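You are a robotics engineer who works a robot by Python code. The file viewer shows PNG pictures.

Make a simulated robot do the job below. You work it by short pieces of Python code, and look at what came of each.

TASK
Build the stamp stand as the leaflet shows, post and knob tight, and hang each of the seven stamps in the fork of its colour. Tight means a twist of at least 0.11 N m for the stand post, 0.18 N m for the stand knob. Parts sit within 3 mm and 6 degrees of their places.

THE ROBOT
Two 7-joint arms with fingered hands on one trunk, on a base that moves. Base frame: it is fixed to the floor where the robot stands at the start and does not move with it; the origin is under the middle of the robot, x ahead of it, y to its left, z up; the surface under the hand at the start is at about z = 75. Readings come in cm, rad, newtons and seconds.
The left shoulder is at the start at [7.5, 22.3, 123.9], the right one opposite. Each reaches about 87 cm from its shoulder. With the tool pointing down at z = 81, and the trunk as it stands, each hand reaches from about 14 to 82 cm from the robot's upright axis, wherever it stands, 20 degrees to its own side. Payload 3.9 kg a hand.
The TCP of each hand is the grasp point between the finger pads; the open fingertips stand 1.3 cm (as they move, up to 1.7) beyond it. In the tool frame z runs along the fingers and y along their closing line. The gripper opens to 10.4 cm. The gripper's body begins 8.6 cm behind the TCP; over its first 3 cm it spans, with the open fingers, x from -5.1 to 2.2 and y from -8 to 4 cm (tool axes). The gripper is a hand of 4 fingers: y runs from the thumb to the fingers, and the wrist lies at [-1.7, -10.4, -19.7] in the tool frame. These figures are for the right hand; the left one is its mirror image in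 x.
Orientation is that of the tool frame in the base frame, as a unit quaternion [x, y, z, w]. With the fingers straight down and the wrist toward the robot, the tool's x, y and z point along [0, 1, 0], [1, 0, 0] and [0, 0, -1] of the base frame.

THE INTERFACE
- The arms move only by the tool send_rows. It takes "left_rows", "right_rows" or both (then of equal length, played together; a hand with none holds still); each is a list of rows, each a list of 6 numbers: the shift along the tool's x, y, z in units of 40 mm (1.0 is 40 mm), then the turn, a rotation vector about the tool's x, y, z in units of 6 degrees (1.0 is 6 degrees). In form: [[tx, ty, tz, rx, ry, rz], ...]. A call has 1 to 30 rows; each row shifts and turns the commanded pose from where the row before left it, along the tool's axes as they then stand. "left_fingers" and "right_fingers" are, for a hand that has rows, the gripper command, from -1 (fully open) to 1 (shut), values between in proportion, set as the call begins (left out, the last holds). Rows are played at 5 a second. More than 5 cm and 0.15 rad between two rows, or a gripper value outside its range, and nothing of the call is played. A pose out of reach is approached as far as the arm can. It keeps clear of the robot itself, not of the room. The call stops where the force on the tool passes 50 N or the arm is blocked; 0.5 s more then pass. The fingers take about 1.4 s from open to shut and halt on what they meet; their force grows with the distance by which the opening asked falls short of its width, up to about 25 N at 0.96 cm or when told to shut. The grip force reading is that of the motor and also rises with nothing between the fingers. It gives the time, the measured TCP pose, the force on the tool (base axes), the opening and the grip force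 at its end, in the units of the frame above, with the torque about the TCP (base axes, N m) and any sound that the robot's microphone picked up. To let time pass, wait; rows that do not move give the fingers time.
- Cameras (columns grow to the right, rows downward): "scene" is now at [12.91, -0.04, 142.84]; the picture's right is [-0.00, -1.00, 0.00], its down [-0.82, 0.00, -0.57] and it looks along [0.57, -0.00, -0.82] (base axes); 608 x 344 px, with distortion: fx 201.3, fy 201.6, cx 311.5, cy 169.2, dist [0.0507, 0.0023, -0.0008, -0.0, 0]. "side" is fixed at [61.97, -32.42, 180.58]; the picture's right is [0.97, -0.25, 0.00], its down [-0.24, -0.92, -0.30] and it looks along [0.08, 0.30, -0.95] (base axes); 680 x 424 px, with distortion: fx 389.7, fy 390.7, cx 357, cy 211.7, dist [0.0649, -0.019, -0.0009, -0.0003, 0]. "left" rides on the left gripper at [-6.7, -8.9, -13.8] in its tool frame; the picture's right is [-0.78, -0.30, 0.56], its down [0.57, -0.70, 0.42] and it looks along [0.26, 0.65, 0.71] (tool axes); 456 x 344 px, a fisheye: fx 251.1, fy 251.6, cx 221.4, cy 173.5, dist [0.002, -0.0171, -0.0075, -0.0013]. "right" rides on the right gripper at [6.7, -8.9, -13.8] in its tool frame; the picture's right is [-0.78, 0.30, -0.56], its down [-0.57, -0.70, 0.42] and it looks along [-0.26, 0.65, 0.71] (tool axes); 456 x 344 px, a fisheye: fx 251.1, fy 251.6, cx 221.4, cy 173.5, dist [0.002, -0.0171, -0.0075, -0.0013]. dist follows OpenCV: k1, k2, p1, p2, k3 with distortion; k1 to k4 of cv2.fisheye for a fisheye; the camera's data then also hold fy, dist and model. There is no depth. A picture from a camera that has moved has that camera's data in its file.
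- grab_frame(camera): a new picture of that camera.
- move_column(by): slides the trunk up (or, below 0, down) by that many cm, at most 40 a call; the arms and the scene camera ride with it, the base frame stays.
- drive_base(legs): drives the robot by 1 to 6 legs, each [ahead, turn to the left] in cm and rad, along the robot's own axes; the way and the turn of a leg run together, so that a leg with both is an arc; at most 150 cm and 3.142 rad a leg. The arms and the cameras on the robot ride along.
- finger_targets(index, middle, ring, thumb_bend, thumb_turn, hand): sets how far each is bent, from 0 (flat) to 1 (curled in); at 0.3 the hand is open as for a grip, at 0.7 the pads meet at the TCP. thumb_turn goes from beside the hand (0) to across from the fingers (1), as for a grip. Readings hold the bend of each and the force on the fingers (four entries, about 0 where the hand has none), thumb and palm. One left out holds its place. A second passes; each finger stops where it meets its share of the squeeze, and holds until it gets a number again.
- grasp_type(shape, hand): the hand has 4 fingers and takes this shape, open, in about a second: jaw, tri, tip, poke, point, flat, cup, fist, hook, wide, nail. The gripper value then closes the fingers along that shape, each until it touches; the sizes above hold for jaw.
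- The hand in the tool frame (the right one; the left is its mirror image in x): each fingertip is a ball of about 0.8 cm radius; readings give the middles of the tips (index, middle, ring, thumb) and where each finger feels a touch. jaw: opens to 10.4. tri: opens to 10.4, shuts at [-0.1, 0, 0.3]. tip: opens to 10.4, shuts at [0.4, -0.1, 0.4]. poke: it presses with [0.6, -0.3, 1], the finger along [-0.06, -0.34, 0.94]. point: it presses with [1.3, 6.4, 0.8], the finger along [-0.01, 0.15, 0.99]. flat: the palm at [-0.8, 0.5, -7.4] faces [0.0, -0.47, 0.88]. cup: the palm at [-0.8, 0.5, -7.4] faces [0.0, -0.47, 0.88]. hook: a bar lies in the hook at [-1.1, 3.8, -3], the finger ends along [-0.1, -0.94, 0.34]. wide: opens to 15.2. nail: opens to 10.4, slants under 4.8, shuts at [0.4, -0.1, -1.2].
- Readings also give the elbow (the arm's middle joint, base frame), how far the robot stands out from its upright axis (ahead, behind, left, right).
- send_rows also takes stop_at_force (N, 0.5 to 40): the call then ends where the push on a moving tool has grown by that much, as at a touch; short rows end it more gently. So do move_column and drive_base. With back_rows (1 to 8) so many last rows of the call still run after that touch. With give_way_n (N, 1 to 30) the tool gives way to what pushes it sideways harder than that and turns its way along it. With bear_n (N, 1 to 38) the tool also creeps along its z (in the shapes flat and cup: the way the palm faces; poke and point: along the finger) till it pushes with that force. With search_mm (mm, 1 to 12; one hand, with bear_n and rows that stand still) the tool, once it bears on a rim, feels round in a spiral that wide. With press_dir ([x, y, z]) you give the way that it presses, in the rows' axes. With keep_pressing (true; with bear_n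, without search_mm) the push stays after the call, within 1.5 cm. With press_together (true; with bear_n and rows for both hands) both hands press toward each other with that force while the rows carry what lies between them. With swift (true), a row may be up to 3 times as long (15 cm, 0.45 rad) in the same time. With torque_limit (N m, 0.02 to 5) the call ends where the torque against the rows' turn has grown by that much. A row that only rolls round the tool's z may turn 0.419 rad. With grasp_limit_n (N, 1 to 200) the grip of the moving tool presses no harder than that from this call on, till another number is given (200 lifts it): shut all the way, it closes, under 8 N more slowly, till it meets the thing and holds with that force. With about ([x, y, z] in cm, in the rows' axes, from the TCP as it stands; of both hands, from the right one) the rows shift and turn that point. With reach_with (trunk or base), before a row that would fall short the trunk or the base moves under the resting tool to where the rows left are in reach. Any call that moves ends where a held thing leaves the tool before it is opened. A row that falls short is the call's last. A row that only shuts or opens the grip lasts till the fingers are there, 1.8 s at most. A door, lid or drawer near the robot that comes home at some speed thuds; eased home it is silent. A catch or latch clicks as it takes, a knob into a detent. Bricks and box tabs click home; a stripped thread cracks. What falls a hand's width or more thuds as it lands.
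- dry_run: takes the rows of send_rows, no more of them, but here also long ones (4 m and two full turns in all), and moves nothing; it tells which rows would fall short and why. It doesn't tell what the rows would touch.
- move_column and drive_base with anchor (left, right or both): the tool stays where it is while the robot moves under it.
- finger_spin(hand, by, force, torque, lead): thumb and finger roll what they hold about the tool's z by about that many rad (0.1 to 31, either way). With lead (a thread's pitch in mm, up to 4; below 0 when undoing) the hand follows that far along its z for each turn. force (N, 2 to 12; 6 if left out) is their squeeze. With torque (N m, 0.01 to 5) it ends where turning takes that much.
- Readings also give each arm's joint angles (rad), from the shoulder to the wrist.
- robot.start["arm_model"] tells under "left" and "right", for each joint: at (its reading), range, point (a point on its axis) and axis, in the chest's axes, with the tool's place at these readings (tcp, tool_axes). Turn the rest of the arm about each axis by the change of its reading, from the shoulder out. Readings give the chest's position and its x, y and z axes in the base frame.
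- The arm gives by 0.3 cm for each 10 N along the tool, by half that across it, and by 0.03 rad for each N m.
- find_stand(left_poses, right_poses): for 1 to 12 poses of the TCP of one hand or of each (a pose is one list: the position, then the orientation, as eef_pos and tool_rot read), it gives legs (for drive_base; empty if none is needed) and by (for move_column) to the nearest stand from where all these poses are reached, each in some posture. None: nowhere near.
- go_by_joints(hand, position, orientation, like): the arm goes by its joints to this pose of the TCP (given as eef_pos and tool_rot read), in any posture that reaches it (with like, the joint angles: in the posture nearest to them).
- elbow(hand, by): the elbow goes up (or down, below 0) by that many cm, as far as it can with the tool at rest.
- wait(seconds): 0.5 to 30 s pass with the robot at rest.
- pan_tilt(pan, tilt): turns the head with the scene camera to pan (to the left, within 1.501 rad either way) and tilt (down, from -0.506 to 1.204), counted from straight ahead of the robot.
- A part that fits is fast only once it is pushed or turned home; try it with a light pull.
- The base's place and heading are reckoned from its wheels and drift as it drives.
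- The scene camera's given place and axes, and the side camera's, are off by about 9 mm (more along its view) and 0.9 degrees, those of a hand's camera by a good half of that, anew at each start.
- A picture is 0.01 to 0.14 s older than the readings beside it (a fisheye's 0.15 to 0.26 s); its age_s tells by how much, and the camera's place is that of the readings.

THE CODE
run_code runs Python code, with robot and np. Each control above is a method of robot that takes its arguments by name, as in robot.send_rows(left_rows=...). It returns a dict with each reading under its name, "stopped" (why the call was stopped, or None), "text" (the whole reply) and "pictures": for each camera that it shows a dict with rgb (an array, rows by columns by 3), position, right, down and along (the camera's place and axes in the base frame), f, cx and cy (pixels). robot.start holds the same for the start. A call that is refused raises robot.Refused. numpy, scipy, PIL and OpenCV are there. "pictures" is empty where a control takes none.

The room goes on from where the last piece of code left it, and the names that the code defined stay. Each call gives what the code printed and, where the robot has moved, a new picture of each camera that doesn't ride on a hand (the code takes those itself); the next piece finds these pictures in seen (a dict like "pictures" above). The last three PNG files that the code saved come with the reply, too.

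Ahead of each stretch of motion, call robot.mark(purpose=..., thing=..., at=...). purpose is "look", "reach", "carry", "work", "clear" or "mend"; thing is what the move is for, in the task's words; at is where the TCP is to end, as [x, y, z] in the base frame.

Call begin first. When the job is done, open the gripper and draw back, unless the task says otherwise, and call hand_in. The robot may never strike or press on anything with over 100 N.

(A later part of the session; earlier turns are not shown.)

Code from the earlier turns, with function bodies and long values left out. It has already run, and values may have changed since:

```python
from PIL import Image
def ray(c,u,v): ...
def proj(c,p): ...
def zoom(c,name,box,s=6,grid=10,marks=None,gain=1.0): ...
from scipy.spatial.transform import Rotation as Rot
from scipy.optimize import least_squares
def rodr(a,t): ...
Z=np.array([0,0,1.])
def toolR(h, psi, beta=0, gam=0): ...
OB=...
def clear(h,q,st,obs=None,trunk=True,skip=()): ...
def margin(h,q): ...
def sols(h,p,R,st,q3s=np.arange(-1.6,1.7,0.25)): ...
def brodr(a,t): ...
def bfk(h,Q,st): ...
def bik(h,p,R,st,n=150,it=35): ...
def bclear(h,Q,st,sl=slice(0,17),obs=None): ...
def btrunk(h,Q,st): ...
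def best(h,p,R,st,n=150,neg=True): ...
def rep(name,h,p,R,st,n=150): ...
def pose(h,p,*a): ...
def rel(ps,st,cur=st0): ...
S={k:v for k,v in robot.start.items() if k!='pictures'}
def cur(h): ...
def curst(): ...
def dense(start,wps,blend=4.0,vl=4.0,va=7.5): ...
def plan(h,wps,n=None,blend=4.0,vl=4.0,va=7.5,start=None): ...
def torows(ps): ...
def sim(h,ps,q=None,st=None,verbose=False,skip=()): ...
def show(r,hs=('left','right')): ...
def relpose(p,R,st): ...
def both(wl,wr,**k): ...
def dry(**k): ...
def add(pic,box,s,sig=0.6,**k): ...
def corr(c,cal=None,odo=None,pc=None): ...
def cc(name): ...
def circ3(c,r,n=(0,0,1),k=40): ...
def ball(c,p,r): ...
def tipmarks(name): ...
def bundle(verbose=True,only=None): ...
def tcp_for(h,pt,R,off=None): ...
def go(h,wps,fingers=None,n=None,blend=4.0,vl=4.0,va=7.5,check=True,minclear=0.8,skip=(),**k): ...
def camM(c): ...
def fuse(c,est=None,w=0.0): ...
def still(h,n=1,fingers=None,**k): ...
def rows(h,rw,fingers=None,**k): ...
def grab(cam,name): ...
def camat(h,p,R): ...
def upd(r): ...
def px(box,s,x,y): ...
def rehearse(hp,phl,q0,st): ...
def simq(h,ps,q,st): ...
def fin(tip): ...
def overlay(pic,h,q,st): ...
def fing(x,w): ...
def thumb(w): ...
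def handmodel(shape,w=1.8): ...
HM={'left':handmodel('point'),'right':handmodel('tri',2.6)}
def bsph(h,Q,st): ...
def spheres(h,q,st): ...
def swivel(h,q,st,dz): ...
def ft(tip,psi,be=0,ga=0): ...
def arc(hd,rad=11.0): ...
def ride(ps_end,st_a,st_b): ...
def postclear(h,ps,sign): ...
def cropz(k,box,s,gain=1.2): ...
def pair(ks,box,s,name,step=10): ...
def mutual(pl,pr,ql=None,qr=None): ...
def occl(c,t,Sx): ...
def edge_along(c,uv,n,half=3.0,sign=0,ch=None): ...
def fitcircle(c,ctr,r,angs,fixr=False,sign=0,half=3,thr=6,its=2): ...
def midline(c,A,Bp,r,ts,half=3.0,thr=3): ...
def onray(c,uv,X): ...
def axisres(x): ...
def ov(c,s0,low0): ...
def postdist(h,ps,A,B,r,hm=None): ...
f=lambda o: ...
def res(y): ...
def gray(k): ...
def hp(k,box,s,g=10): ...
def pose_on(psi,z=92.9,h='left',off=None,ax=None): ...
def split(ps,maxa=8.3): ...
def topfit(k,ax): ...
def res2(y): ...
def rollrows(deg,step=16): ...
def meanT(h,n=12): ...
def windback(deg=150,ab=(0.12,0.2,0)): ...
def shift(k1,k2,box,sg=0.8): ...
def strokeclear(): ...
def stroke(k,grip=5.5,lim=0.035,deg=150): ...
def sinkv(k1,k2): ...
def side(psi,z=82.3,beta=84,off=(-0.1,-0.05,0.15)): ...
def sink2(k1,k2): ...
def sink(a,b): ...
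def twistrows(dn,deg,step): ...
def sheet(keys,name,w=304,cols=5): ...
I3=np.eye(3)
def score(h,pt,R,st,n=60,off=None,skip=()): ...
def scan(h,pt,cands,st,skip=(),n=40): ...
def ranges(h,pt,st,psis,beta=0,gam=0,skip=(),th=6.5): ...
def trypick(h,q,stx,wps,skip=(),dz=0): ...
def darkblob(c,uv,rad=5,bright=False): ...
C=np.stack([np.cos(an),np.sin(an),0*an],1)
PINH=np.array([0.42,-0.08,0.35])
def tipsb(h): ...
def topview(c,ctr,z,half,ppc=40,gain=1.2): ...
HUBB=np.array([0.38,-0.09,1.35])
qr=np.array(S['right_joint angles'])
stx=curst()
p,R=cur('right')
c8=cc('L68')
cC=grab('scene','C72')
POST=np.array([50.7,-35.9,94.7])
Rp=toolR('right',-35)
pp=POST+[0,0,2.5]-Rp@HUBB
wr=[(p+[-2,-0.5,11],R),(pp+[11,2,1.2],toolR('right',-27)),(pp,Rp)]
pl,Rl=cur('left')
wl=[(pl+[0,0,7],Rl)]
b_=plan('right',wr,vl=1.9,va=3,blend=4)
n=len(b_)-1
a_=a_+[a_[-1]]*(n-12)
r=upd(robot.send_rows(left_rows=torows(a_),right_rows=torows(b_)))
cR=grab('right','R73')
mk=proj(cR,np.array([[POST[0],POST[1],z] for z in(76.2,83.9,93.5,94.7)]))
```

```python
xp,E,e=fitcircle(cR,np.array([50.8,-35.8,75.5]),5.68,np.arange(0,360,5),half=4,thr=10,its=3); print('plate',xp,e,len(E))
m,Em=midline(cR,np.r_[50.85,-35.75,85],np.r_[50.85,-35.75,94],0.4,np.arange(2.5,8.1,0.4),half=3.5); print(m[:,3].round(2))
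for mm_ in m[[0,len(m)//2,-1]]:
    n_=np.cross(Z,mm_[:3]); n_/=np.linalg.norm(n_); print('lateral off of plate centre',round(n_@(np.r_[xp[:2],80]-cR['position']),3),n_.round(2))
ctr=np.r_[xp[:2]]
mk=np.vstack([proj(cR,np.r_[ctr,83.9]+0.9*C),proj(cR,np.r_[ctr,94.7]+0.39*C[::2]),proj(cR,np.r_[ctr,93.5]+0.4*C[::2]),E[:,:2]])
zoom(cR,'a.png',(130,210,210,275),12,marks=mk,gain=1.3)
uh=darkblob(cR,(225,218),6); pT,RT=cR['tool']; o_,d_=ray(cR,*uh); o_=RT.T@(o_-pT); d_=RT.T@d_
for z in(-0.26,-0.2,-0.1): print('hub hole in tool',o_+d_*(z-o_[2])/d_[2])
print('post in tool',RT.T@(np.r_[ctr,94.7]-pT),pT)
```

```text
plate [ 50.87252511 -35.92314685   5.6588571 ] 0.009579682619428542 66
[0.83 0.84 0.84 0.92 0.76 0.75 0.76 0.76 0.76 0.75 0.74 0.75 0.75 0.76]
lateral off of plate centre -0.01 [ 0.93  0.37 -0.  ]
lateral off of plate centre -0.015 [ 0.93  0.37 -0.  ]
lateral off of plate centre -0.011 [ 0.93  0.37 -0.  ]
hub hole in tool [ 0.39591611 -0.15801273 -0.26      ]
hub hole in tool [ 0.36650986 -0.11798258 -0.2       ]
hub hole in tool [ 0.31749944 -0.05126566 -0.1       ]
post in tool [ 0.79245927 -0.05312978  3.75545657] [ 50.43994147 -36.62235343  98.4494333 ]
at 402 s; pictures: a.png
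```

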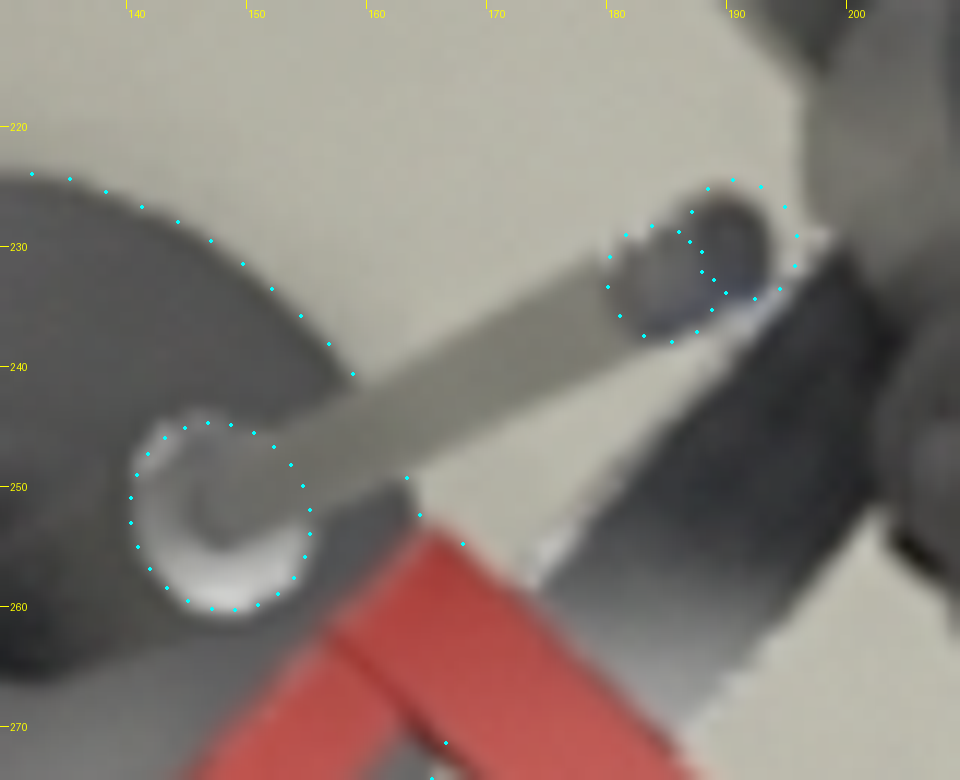

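```python
def fitpost(c,guess,rodts=np.arange(3.5,7.6,0.4),show_=True):
    xp,E,e=fitcircle(c,np.r_[guess[:2],75.5],5.67,np.arange(0,360,5),half=4,thr=10,its=3)
    m,Em=midline(c,np.r_[xp[:2],85],np.r_[xp[:2],94],0.4,rodts,half=3.0); offs=[]
    for mm_ in m:
        if abs(mm_[3]-0.77)<0.05:
            n_=np.cross(Z,mm_[:3]); n_/=np.linalg.norm(n_); offs.append(n_@(np.r_[xp[:2],80]-c['position']))
    pT,RT=c['tool']; t_=RT.T@(np.r_[xp[:2],94.4]-pT)
    if show_: print('plate',xp.round(2),round(e,3),len(E),'rod off',np.round(offs,2),'top in tool',t_.round(2))
    return xp[:2],t_
r=rows('right',[[0.25/4,0.04/4,0.5/4,0,0,0],[0.16/4,0.03/4,1.0/4,0,0,0],[0,0,0.65/4,0,0,0]])
cR=grab('right','R74'); ctr,t_=fitpost(cR,ctr,np.arange(2.5,6.5,0.4))
uh=darkblob(cR,(225,218),6); print(uh)
mk=np.vstack([proj(cR,np.r_[ctr,83.9]+0.9*C),proj(cR,np.r_[ctr,94.35]+0.39*C[::2])])
zoom(cR,'a.png',(130,180,260,280),7,marks=mk,gain=1.3)
```

```text
t 403.0 stopped None
right [ 50.71 -36.07  96.39] psi -35.0 z [ 0.002  0.005 -1.   ] F [-0.9, 0.4, -0.2] T [-0.01, 0.02, -0.03] w 1.89 gf 7.8 ff [8.4, 0.1, 0.1, 0.0, 8.2, 0.0]
   q [ 0.056  1.112 -0.394  2.34   0.389 -1.518  1.353] elb [11.2, -49.25, 110.63] (2.9, 'post', 'hand19') chest z 124.26
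   left_touch : [[-0.49, 0.75, 0.42], [0.75, 0.31, 0.28], None, [0.04, -0.9, 0.32]]
   right_touch : [[0.73, 1.3, 0.54], None, None, [0.17, -1.38, 0.47]]
   right joints allow a turn about the tool's z of : [1.396, -4.363]
   tips [[0.79, 1.76, 0.44], [-1.02, -0.27, -5.76], [-3.0, -0.44, -6.4], [0.07, -1.78, 0.31]]
plate [ 50.76 -35.82   5.64] 0.02 68 rod off [-0.05 -0.04 -0.04 -0.02] top in tool [ 0.3  -0.13  1.96]
[225.28189458 217.75706646]
at 403 s; pictures: scene, side, a.png
```

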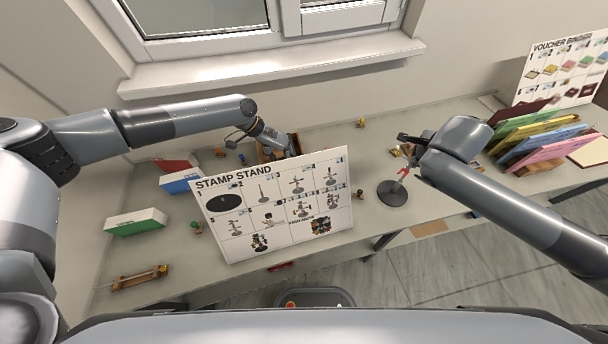

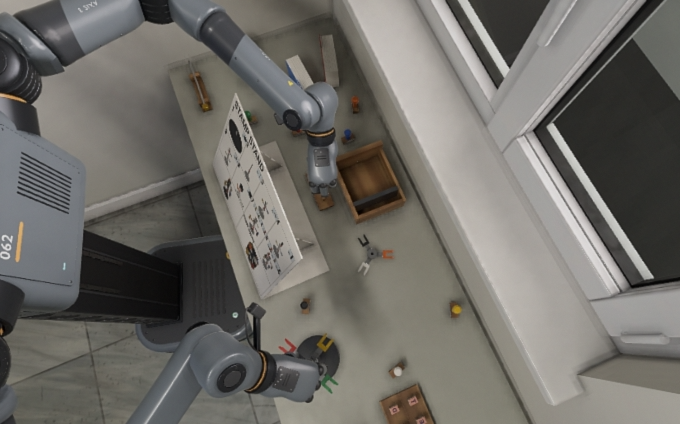

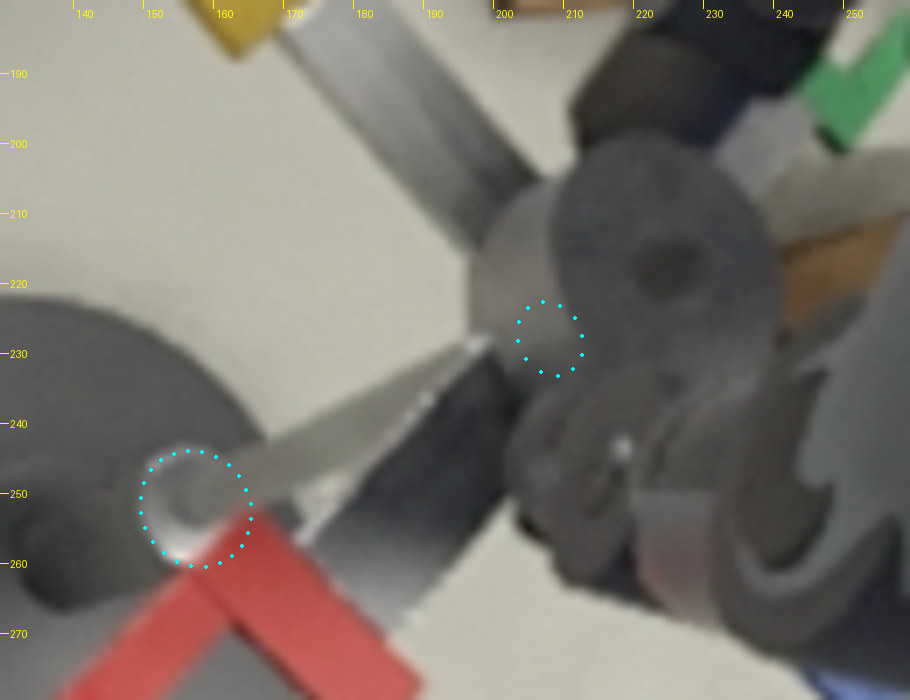

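```python
r=rows('right',[[-0.05/4,0.02/4,0.3/4,0,0,0]]+[[0,0,0.3/4,0,0,0]]*3+[[0,0,0.5/4,0,0,0]]*5,stop_at_force=2.0)
cR=grab('right','R75'); ctr,t_=fitpost(cR,ctr,np.arange(1.5,4.5,0.4))
zoom(cR,'a.png',(130,160,290,300),6,gain=1.3)
```

```text
t 404.6 stopped stopped in row 5 (right hand): the force on the tool changed by as much as was asked; the commanded pose now lies on the row's line, as far along as the tool got
right [ 50.86 -36.19  95.31] psi -35.0 z [ 0.004  0.005 -1.   ] F [0.0, 0.2, -1.4] T [0.0, 0.01, 0.0] w 1.9 gf 8.3 ff [7.9, 0.1, 0.0, 0.0, 8.6, 0.0]
   q [ 0.047  1.101 -0.415  2.321  0.363 -1.496  1.354] elb [11.16, -48.97, 110.29] (2.0, 'post', 'hand19') chest z 124.26
   left_touch : [[-0.51, 0.66, 0.43], [0.68, 0.24, 0.35], None, [0.01, -0.96, 0.3]]
   right_touch : [[0.67, 1.18, 0.45], None, None, [0.14, -1.34, 0.38]]
   right joints allow a turn about the tool's z of : [1.396, -4.363]
   stopped in row 5 (right hand) : the force on the tool changed by as much as was asked; the commanded pose now lies on the row's line, as far along as the tool got
   tips [[0.79, 1.76, 0.44], [-1.02, -0.27, -5.76], [-3.0, -0.44, -6.4], [0.07, -1.78, 0.31]]
plate [ 50.84 -35.91   5.67] 0.013 66 rod off [0.   0.01] top in tool [ 0.33 -0.12  0.92]
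at 405 s; pictures: scene, side, a.png
```

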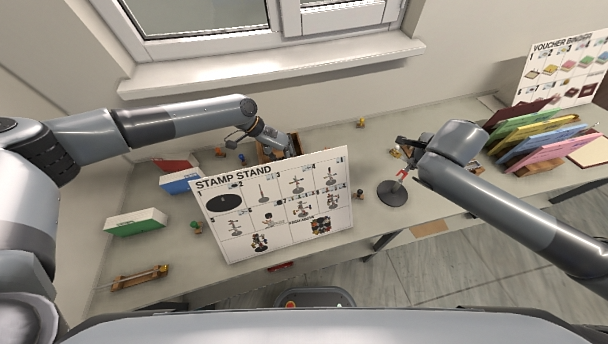

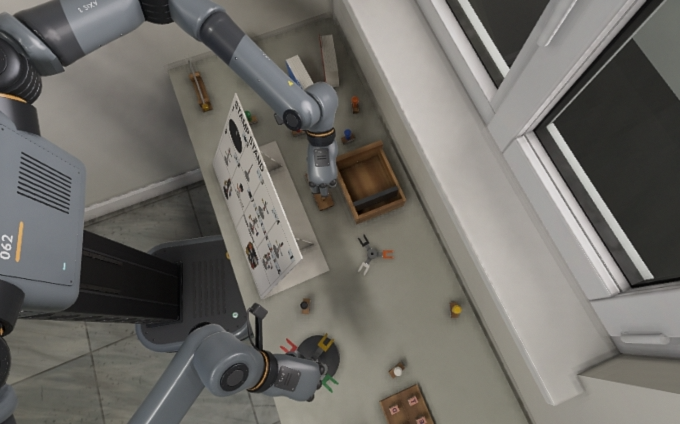

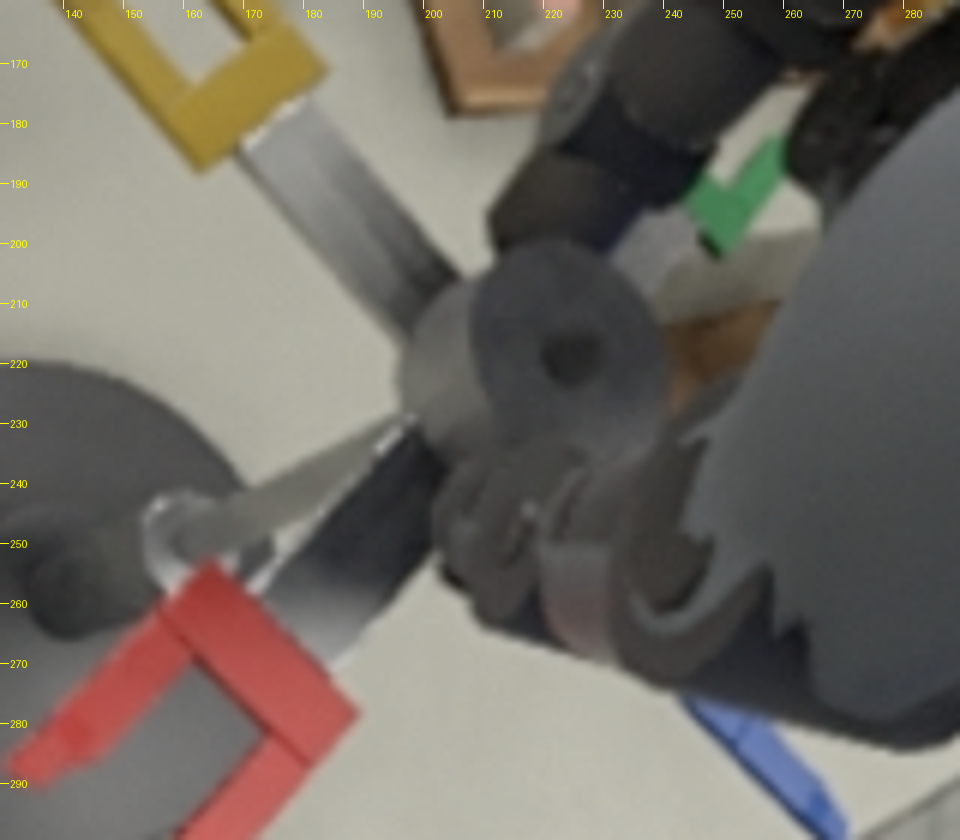

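```python
r=rows('right',[[0,0,0.4/4,0,0,0]]*2+[[0,0,0.5/4,0,0,0]]*6,stop_at_force=3.5)
cR=grab('right','R76')
zoom(cR,'a.png',(130,160,290,300),6,gain=1.3)
```

```text
t 405.7 stopped stopped in row 3 (right hand): the force on the tool changed by as much as was asked; the commanded pose now lies on the row's line, as far along as the tool got
right [ 50.69 -36.16  94.99] psi -35.0 z [ 0.004  0.005 -1.   ] F [-0.9, 0.9, -1.1] T [-0.02, 0.01, -0.01] w 1.91 gf 8.5 ff [8.0, 0.0, 0.0, 0.1, 9.0, 0.0]
   q [ 0.045  1.096 -0.421  2.316  0.354 -1.491  1.354] elb [11.15, -48.9, 110.08] (1.8, 'post', 'hand19') chest z 124.25
   left_touch : [[-0.49, 0.71, 0.36], [0.65, 0.34, 0.49], None, [-0.02, -0.88, 0.28]]
   right_touch : [[0.75, 1.29, 0.5], None, None, [0.13, -1.31, 0.44]]
   right joints allow a turn about the tool's z of : [1.396, -4.363]
   stopped in row 3 (right hand) : the force on the tool changed by as much as was asked; the commanded pose now lies on the row's line, as far along as the tool got
   tips [[0.79, 1.76, 0.44], [-1.02, -0.27, -5.76], [-3.0, -0.44, -6.4], [0.07, -1.78, 0.31]]
at 406 s; pictures: scene, side, a.png
```

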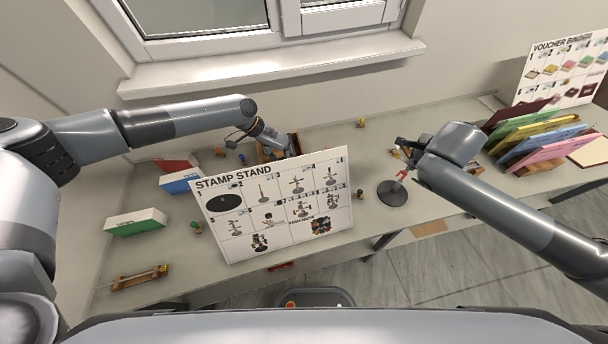

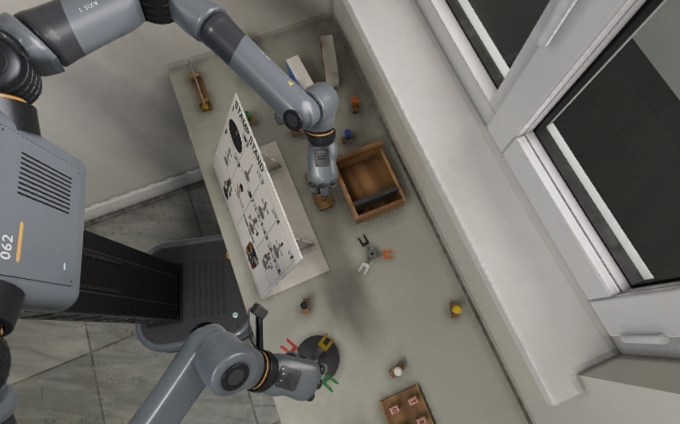

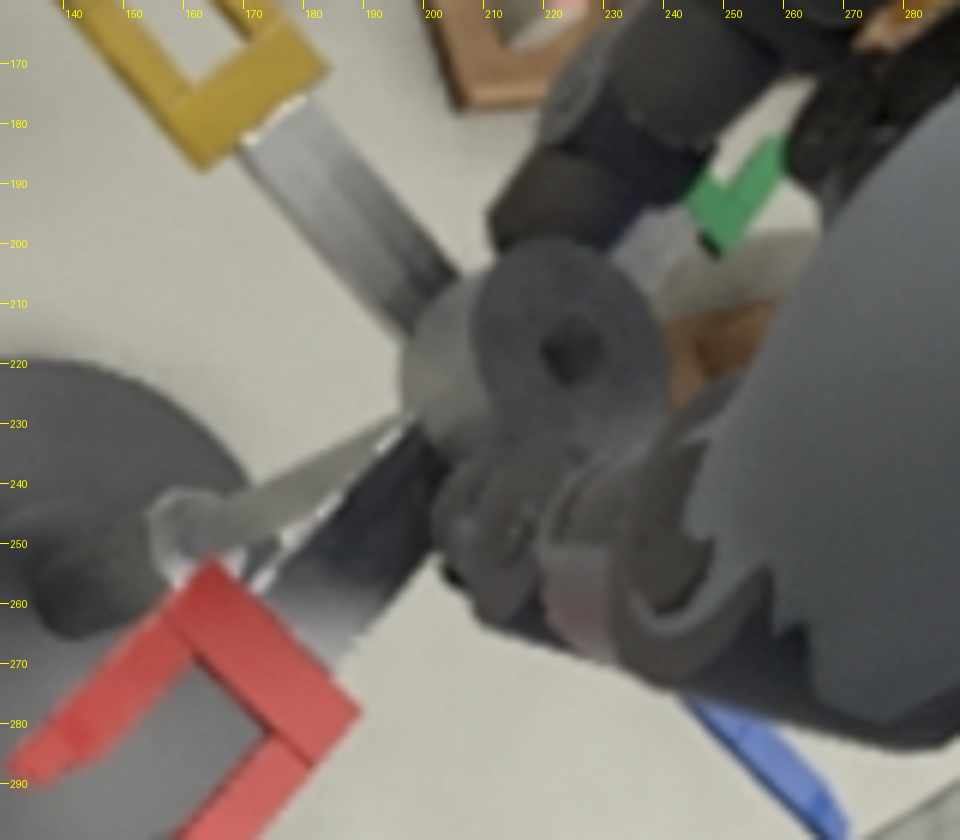

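```python
r=still('right',8,bear_n=3.0)
cR=grab('right','R77')
zoom(cR,'a.png',(130,160,290,300),6,gain=1.3)
```

```text
t 407.8 stopped None
right [ 50.72 -36.07  94.2 ] psi -35.0 z [ 0.002  0.005 -1.   ] F [-0.7, 1.0, -1.0] T [0.01, 0.03, -0.01] w 1.78 gf 7.9 ff [7.5, 0.0, 0.0, 0.0, 8.4, 0.0]
   q [ 0.038  1.089 -0.436  2.304  0.333 -1.473  1.358] elb [11.17, -48.52, 109.87] (1.3, 'post', 'hand11') chest z 124.26
   left_mean force : [0.21, -0.06, -0.21]
   left_touch : [[-0.51, 0.67, 0.31], [0.67, 0.45, 0.34], None, [-0.03, -0.83, 0.29]]
   right_mean force : [-0.54, 0.47, -0.66]
   right_touch : [[0.71, 1.3, 0.58], None, None, [-0.07, -1.22, 0.4]]
   right joints allow a turn about the tool's z of : [0.698, -4.363]
   tips [[0.79, 1.76, 0.44], [-1.02, -0.27, -5.76], [-3.0, -0.44, -6.4], [-0.14, -1.73, 0.31]]
at 408 s; pictures: scene, side, a.png
```

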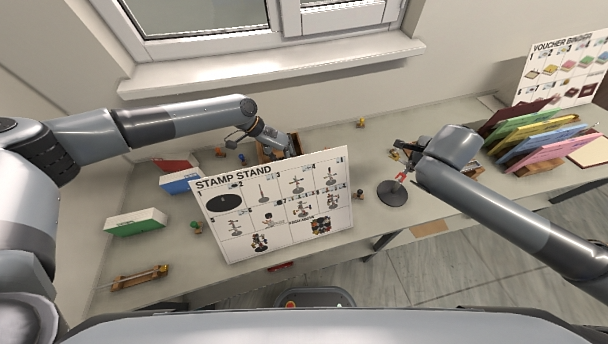

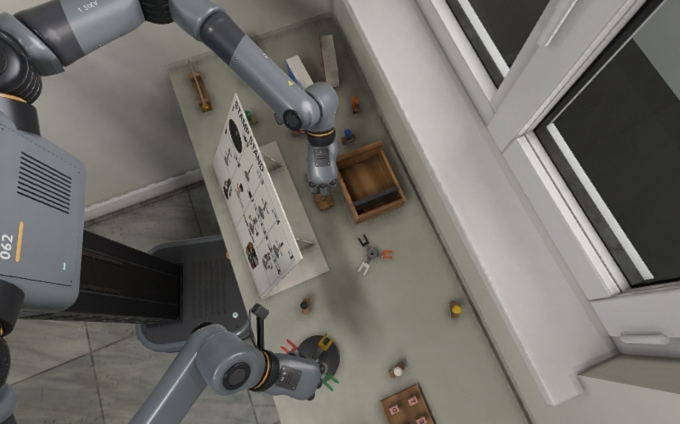

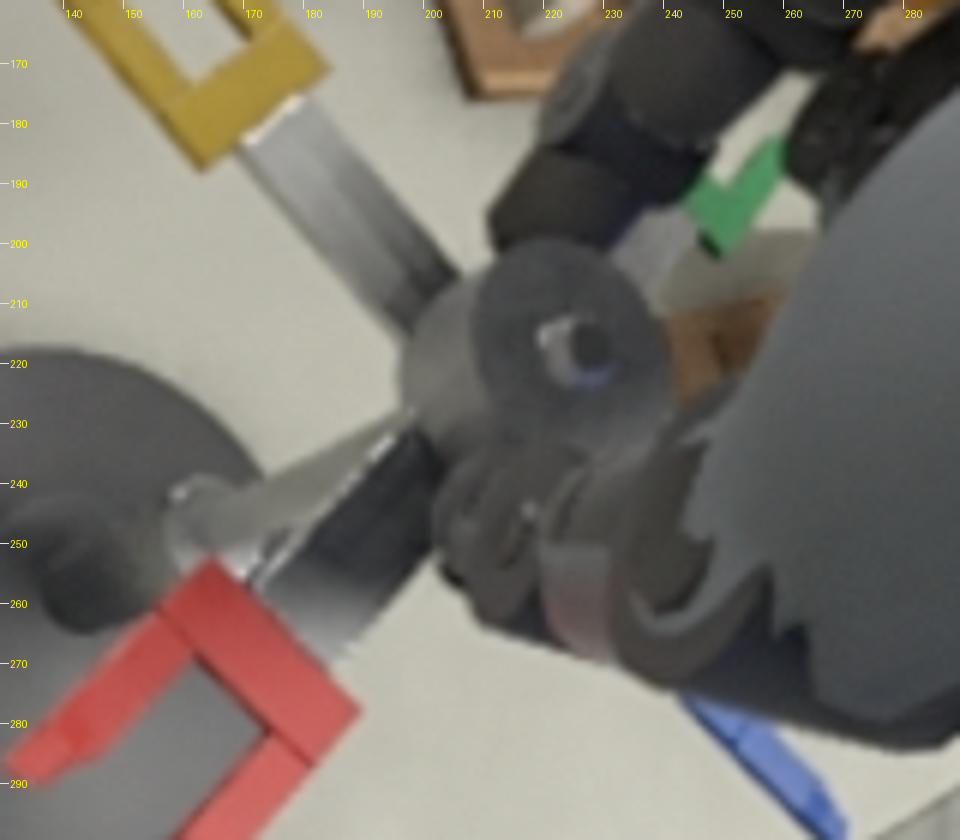

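```python
p,R=cur('right'); PV=np.array([0.36,-0.1,0.4]); axp=np.array([0.257,0.966,0.0]); c0=p+R@PV; print(c0)
def leanpose(z,deg):
    R_=R@Rot.from_rotvec(axp*np.radians(deg)).as_matrix(); return np.r_[c0[:2],z]-R_@PV,R_
seq=[(93.3,0),(92.4,1),(91.5,3.5),(90.6,7),(89.8,10.5),(89.0,14),(88.2,17.5),(87.4,20.5),(86.6,22),(85.9,22),(85.5,22)]
ps=[(p,R)]+[leanpose(*s_) for s_ in seq]
print(postdist('right',ps,np.r_[c0[:2],84],np.r_[c0[:2],94.7],0.4)); sim('right',ps,skip=('post','table'))
r=rows('right',torows(ps),stop_at_force=8,grasp_limit_n=6)
cR=grab('right','R78')
zoom(cR,'a.png',(100,130,320,320),4.5,gain=1.3)
```

```text
[ 50.84508976 -35.71553864  93.80211849]
[(1.57, 11), (1.2, 11), (0.74, 11), (0.72, 11), (0.87, 12), (1.05, 11), (1.2, 11), (1.35, 11), (1.47, 11), (1.48, 4), (1.44, 4), (1.44, 4)]
right sim: rows 11 maxerr 0.02 worst (10.0, 'plate', 'hand17') at 10 end q [-0.23  0.99 -0.32  2.14  0.4  -0.93  1.35] elb [  5. -47. 108.] minmargin (0.21, 4)
t 411.6 stopped None
right [ 50.46 -36.4   85.82] psi -33.8 z [ 0.126  0.356 -0.926] F [0.9, -0.6, -0.2] T [0.0, 0.01, -0.02] w 1.92 gf 6.6 ff [5.9, 0.1, 0.1, 0.0, 7.1, 0.0]
   q [-0.23   0.991 -0.314  2.138  0.403 -0.934  1.342] elb [4.7, -46.81, 107.54] (1.0, 'post', 'hand4') chest z 124.41
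   left_touch : [[-0.4, 0.64, 0.46], [0.68, 0.17, 0.41], None, [-0.02, -0.86, 0.32]]
   right_touch : [[0.78, 1.22, 0.42], None, None, [0.08, -1.54, 0.54]]
   right joints allow a turn about the tool's z of : [1.92, -0.698]
   tips [[0.79, 1.76, 0.44], [-1.02, -0.27, -5.76], [-3.0, -0.44, -6.4], [0.02, -1.78, 0.3]]
at 412 s; pictures: scene, side, a.png
```

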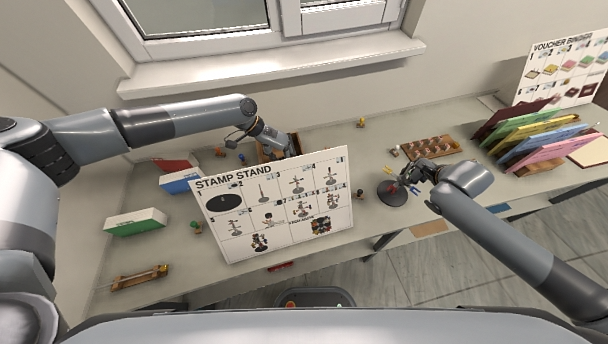

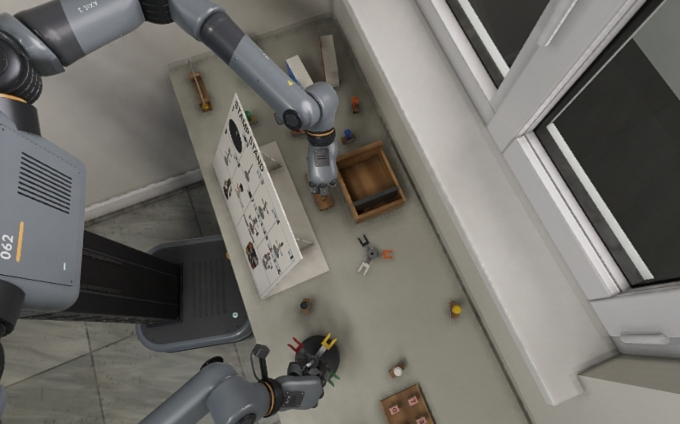

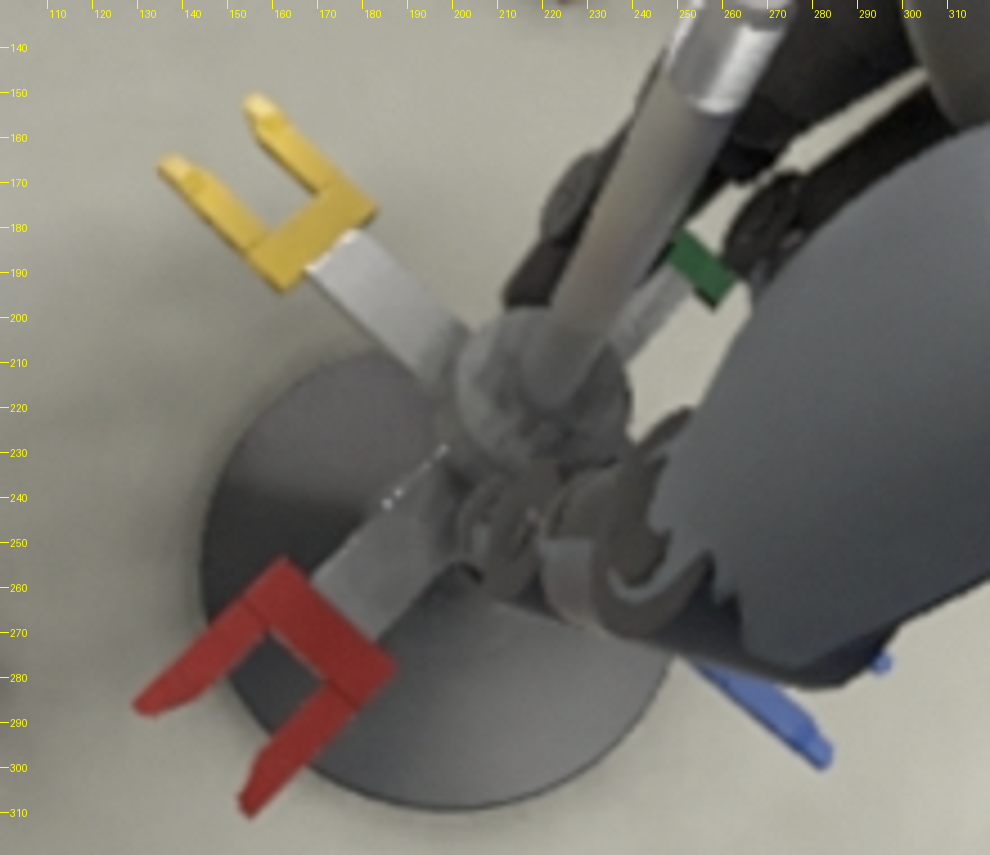

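```python
p,R=cur('right'); dn=R.T@(-Z)
r=still('right',10,bear_n=4.0,press_dir=[float(v) for v in dn])
p,R=cur('right'); print('pinch z',(p+R@PV))
cR=grab('right','R79')
zoom(cR,'a.png',(100,130,320,320),4.5,gain=1.3)
```

```text
t 413.9 stopped None
right [ 50.48 -36.35  85.32] psi -33.7 z [ 0.127  0.354 -0.926] F [-0.4, 0.0, 3.5] T [-0.02, 0.0, -0.03] w 1.92 gf 6.3 ff [6.6, 0.1, 0.0, 0.1, 8.0, 0.0]
   q [-0.227  0.983 -0.323  2.124  0.393 -0.925  1.34 ] elb [4.88, -46.6, 107.56] (1.0, 'post', 'hand4') chest z 124.41
   left_mean force : [-0.09, -0.02, -0.18]
   left_touch : [[-0.37, 0.71, 0.35], [0.77, 0.27, 0.36], None, [0.01, -0.88, 0.28]]
   right_mean force : [0.0, 0.22, 1.11]
   right_touch : [[0.74, 1.2, 0.48], None, None, [0.12, -1.48, 0.62]]
   right joints allow a turn about the tool's z of : [1.92, -0.698]
   tips [[0.79, 1.76, 0.44], [-1.02, -0.27, -5.76], [-3.0, -0.44, -6.4], [-0.09, -1.83, 0.25]]
pinch z [ 50.64474553 -35.88142681  85.09000418]
at 414 s; pictures: scene, side, a.png
```

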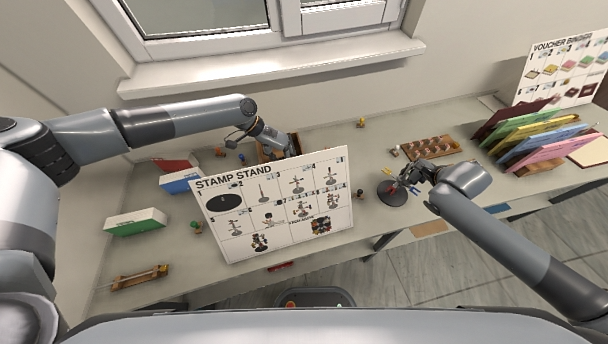

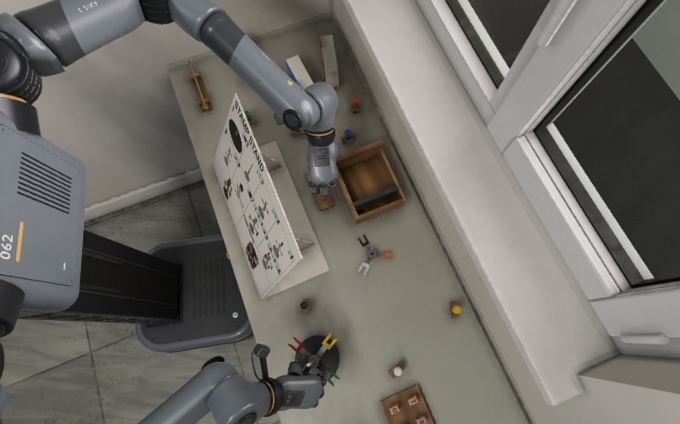

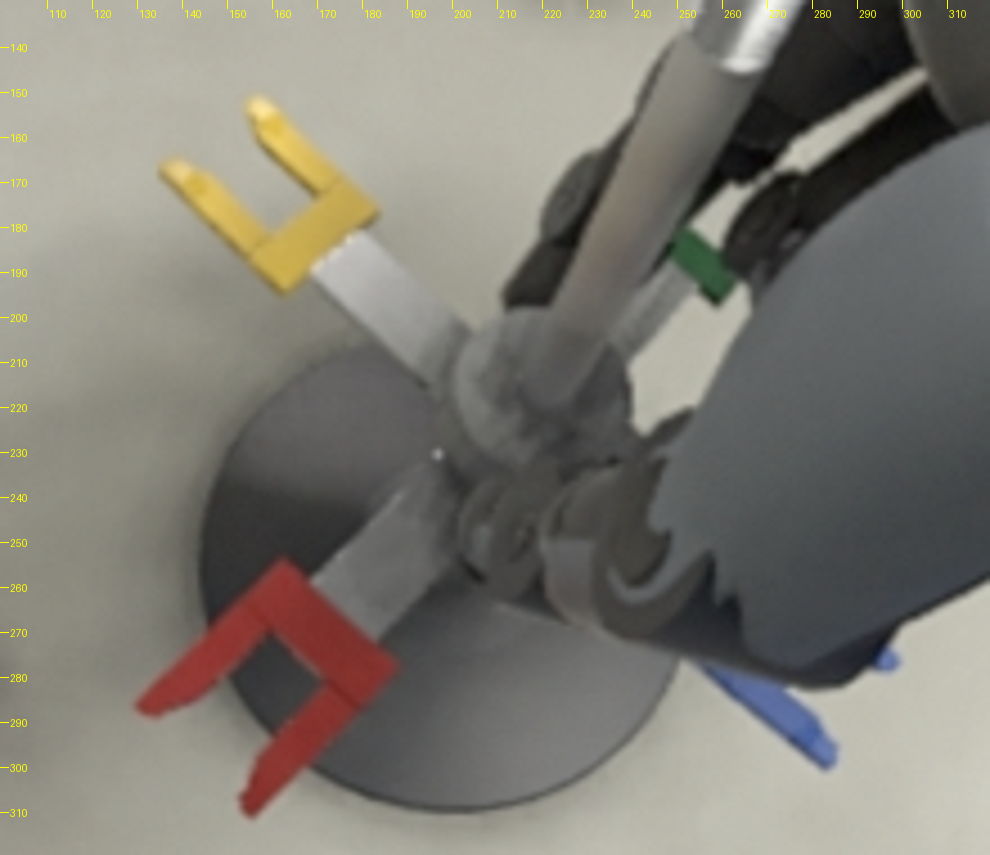

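```python
cL=grab('left','L79')
def cyl_outline(c,A,B,r):
    d_=(B-A)/np.linalg.norm(B-A); v=B-c['position']; s_=np.cross(d_,v); s_/=np.linalg.norm(s_); w=np.cross(s_,d_); w*=-np.sign(w@(-d_*0+v-(v@d_)*d_))  # w points to the camera
    return d_,s_,w
def fit_sleeve(c,top0,d0,L0,r=0.85,fixL=False,fixd=False,ztop=None,ts=(2.6,3.2,3.8,4.4,5.0,5.5),utop=None,prior=None,sides=(1,-1)):
    y=np.r_[top0,d0[0]/abs(d0[2]),d0[1]/abs(d0[2]),L0,r]
    def geo(y):
        A=y[:3]; d_=np.r_[y[3],y[4],-1]; d_/=np.linalg.norm(d_); B=A+y[5]*d_; d_,s_,w=cyl_outline(c,A,B,y[6])
        pts=[A+t*d_+sg*y[6]*s_ for t in ts for sg in sides]; nr=[sg*s_ for t in ts for sg in sides]
        for a in np.radians(np.arange(-70,71,20)): u=np.cos(a)*w+np.sin(a)*s_; pts.append(B+y[6]*u); nr.append(u)
        pts=np.array(pts); nr=np.array(nr); uv=proj(c,pts); n=proj(c,pts+0.05*nr)-uv; n/=np.linalg.norm(n,axis=1)[:,None]; return uv,n,B
    for it in range(3):
        uv,n,B=geo(y); E=edge_along(c,uv,n,3.0 if it==0 else 2.0); ok=E[:,2]>4
        def f(z):
            u_,n_,_=geo(z); out=list(np.sum((u_-E[:,:2])*n,1)[ok])+list(2*(proj(c,z[:3])-utop))
            if fixL: out+=[(z[5]-L0)*50,(z[6]-r)*10]
            if fixd: out+=[z[3]*200,z[4]*200]
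            if ztop is not None: out+=[(z[2]-ztop)*30]
            if prior is not None: out+=list(prior(z))
            return np.array(out)
        s_=least_squares(f,y,loss='soft_l1',f_scale=0.4); y=s_.x
    uv,n,B=geo(y); return y,B,E[ok,:2],np.median(np.abs(s_.fun))
c1=cc('L71'); ut=darkblob(c1,(217,210),7); print(ut)
y1,B1,E1,e1=fit_sleeve(c1,np.array([61.9,4.5,82.1]),np.array([0,0,-1.]),6.1,fixd=True,ztop=82.1,utop=ut,ts=(1.5,2,2.6,3.2,3.8,4.4,5.0,5.5)); print(y1.round(3),B1,e1)
c1=cc('L69'); ut=darkblob(c1,(247.7,230.6),6)
y2,B2,E2,e2=fit_sleeve(c1,np.array([61.85,4.55,82.1]),np.array([0,0,-1.]),6.1,fixd=True,ztop=82.1,utop=ut,ts=(2,2.6,3.2,3.8,4.4,5.0,5.5)); print(y2.round(3),B2,e2)
c1=cc('L71'); pT,RT=c1['tool']; print('top in tool before closing',RT.T@(y1[:3]-pT))
ut=darkblob(cL,(216.5,209.5),6); pT,RT=cL['tool']; print(ut,S['left_touch'],S['left_fingertips'])
ztool=(RT.T@(y1[:3]-c1['tool'][0]))[2]
y3,B3,E3,e3=fit_sleeve(cL,pT+RT@np.array([0.1,0,ztool]),np.array([0,0,-1.]),y1[5],r=y1[6],fixL=True,utop=ut,ts=(2.0,2.6,3.2,3.8,4.4,5.0,5.5),sides=(1,-1),prior=lambda z:[((RT.T@(z[:3]-pT))[2]-ztool-0.03)*30])
print(y3.round(3),e3,'top',RT.T@(y3[:3]-pT),'bottom',RT.T@(B3-pT))
zoom(cL,'a.png',(195,185,280,260),11,marks=E3,gain=1.8)
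```

```text
[216.32002219 210.07182474]
[ 6.1968e+01  4.4860e+00  8.2100e+01 -1.0000e-03 -0.0000e+00  6.2680e+00
  8.4900e-01] [61.96413556  4.48429365 75.83229121] 0.17267897845000726
[61.837  4.533 82.1   -0.    -0.     6.252  0.835] [61.83480261  4.53273946 75.84813111] 0.12368408723409449
top in tool before closing [-0.03843146 -0.08122834 -0.6988571 ]
[216.24326466 209.30031696] [[-0.37, 0.71, 0.35], [0.77, 0.27, 0.36], None, [0.01, -0.88, 0.28]] [[-0.79, 1.14, 0.36], [1.1, 0.75, 0.39], [3.05, -0.45, -6.46], [0.07, -1.62, 0.3]]
[6.1967e+01 4.3500e+00 8.8927e+01 1.0000e-02 3.6000e-02 6.2680e+00
 8.8300e-01] 0.11260818028955721 top [-0.02095284 -0.01406497 -0.66906102] bottom [-0.0101714  -0.21553647  5.59556515]
at 414 s; pictures: a.png
```

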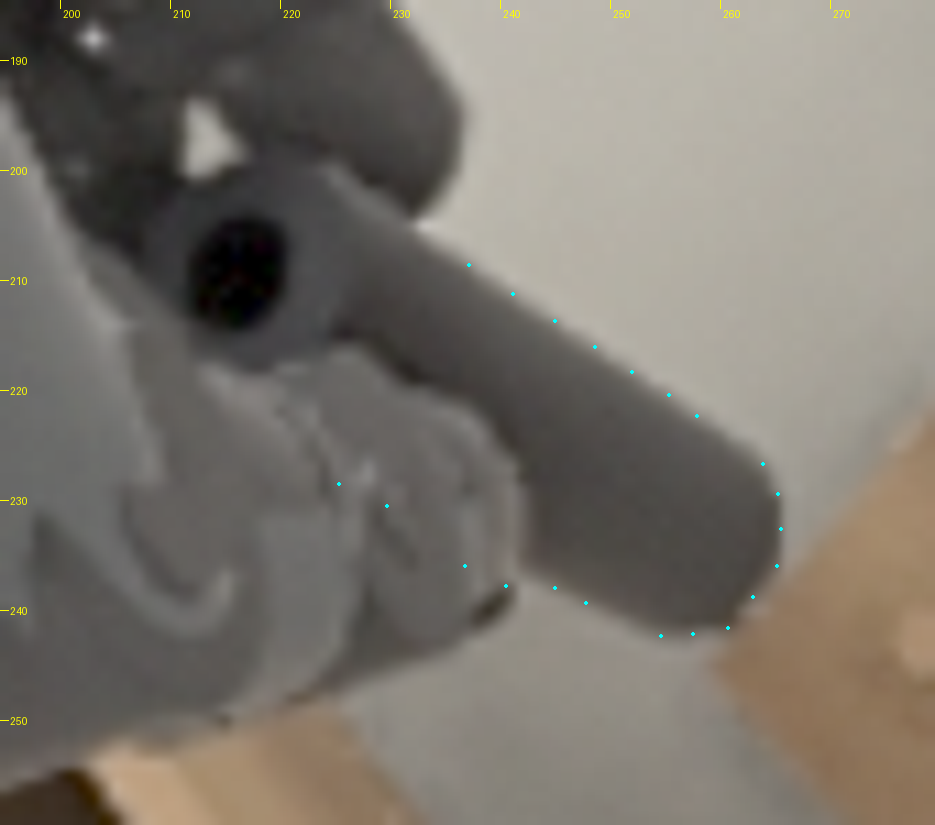

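```python
SLB=RT.T@(B3-pT); SLT=RT.T@(y3[:3]-pT); dS=(SLB-SLT)/np.linalg.norm(SLB-SLT)
OB.pop('sleeve',None); OB['star4']=(np.array([50.7,-35.9,84.2]),np.array([5.2,5.2,0.3]),rodr(Z,np.radians(85)))
OB['post']=(np.array([50.7,-35.9,85.2]),np.array([0.6,0.6,9.6]),I3)
def plumb(R,d_t):
    d_=R@d_t; return Rot.from_rotvec(np.cross(d_,-Z)).as_matrix()@R
POST=np.array([50.75,-35.9,94.7])
Re=plumb(toolR('left',-92),dS); pe=POST+[0,0,2.2]-Re@SLB
pl,Rl=cur('left'); pr,Rr=cur('right')
wl=[(np.array([63.5,1.5,98]),Rl),(np.array([64,-12,104]),toolR('left',-97)),(np.array([59,-26,104.5]),toolR('left',-94)),(pe,Re)]
wr=[(pr-Rr[:,2]*4.5,Rr),(np.array([49,-44,94]),toolR('right',-20,25)),(np.array([52,-53,96]),toolR('right',0,25))]
HM['left']=np.vstack([handmodel('tri',1.7),[[0,0,2,0.9],[0,0,5,0.9]]]); HM['right']=handmodel('tip',4.5)
a_=plan('left',wl,vl=2.4,va=4,blend=4); n=len(a_)-1; b_=plan('right',wr,vl=2.2,va=5,blend=2); b_=[b_[0]]*2+b_; b_=b_+[b_[-1]]*(len(a_)-len(b_)); print(n)
ql=sim('left',a_,skip=('post',)); qr=sim('right',b_,skip=('post','star4')); mutual(a_,b_)
print(postdist('right',b_[:10],np.r_[POST[:2],84],POST,0.4))
ps=[(pe,Re),(pe-[0,0,5],Re),(pe-[0,0,11.5],Re)]; sim('left',ps,ql,skip=('post','star4')); mutual(ps,[b_[-1]],ql,qr)
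```

```text
24
left sim: rows 24 maxerr 0.01 worst (4.8, 'drawer', 'hand20') at 0 end q [ 1.71  0.14 -1.48  1.28  1.76 -0.7  -0.06] elb [ 44.   8. 128.] minmargin (0.54, 2)
right sim: rows 24 maxerr 0.02 worst (9.2, 'cradle', 'hand13') at 6 end q [-0.08  1.38  0.01  1.63  1.89 -0.9  -0.12] elb [  9. -52. 119.] minmargin (0.31, 4)
mutual (12.8, 24, 'hand6', 'hand0')
[(1.41, 4), (1.41, 4), (1.41, 4), (1.82, 4), (2.78, 11), (3.91, 19), (4.95, 19), (6.43, 19), (8.06, 19), (9.76, 19)]
left sim: rows 2 maxerr 0.01 worst (7.7, 'leaflet', 'wrist') at 1 end q [ 1.54  0.01 -1.61  1.13  1.69 -0.56 -0.14] elb [ 42.   7. 122.] minmargin (0.41, 2)
mutual (12.3, 2, 'hand8', 'hand17')
at 414 s; pictures: none, as the robot has not moved
```

```python
robot.mark(purpose='carry',thing='sleeve',at=[float(v) for v in pe])
r=upd(robot.send_rows(left_rows=torows(a_),right_rows=torows(b_),right_fingers=0.1)); show(r)
cL=grab('left','L80'); cR=grab('right','R80')
mk=proj(cL,np.array([[POST[0],POST[1],z] for z in(76.2,85.6,93.5,94.7)])); print(mk)
zoom(cL,'a.png',(190,170,390,330),5,marks=mk,gain=1.4); Image.fromarray(cR['rgb']).resize((912,688),Image.BICUBIC).save('b.png')
```

```text
t 420.1 stopped None
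left [ 50.64 -36.12 102.5 ] psi -92.2 z [-0.003 -0.036 -0.999] F [0.5, 0.2, -0.6] T [-0.01, 0.02, 0.0] w 0.84 gf 5.5 ff [3.8, 2.3, 0.0, 0.1, 5.3, 0.0]
   q [ 1.691  0.136 -1.471  1.29   1.726 -0.7   -0.051] elb [43.87, 8.68, 128.05] (1.9, 'post', 'hand20') chest z 124.63
right [ 52.05 -52.87  95.85] psi -0.1 z [ 0.006  0.423 -0.906] F [0.5, -0.1, -0.5] T [0.01, 0.02, -0.05] w 4.74 gf 0.1 ff [0.0, 0.0, 0.0, 0.0, 0.1, 0.0]
   q [-0.101  1.335  0.047  1.644  1.838 -0.925 -0.11 ] elb [8.02, -51.55, 117.65] (10.6, 'cradle', 'hand19') chest z 124.63
   left_touch : [[-0.37, 0.69, 0.38], [0.72, 0.4, 0.4], None, [0.05, -0.85, 0.3]]
   left joints allow a turn about the tool's z of : [0.524, -1.222]
   right joints allow a turn about the tool's z of : [3.142, -1.396]
[[315.72116585 267.51102994]
 [297.53679781 257.83598236]
 [272.72053052 244.29412928]
 [267.71138745 241.51499387]]
at 420 s; pictures: scene, side, a.png, b.png
```

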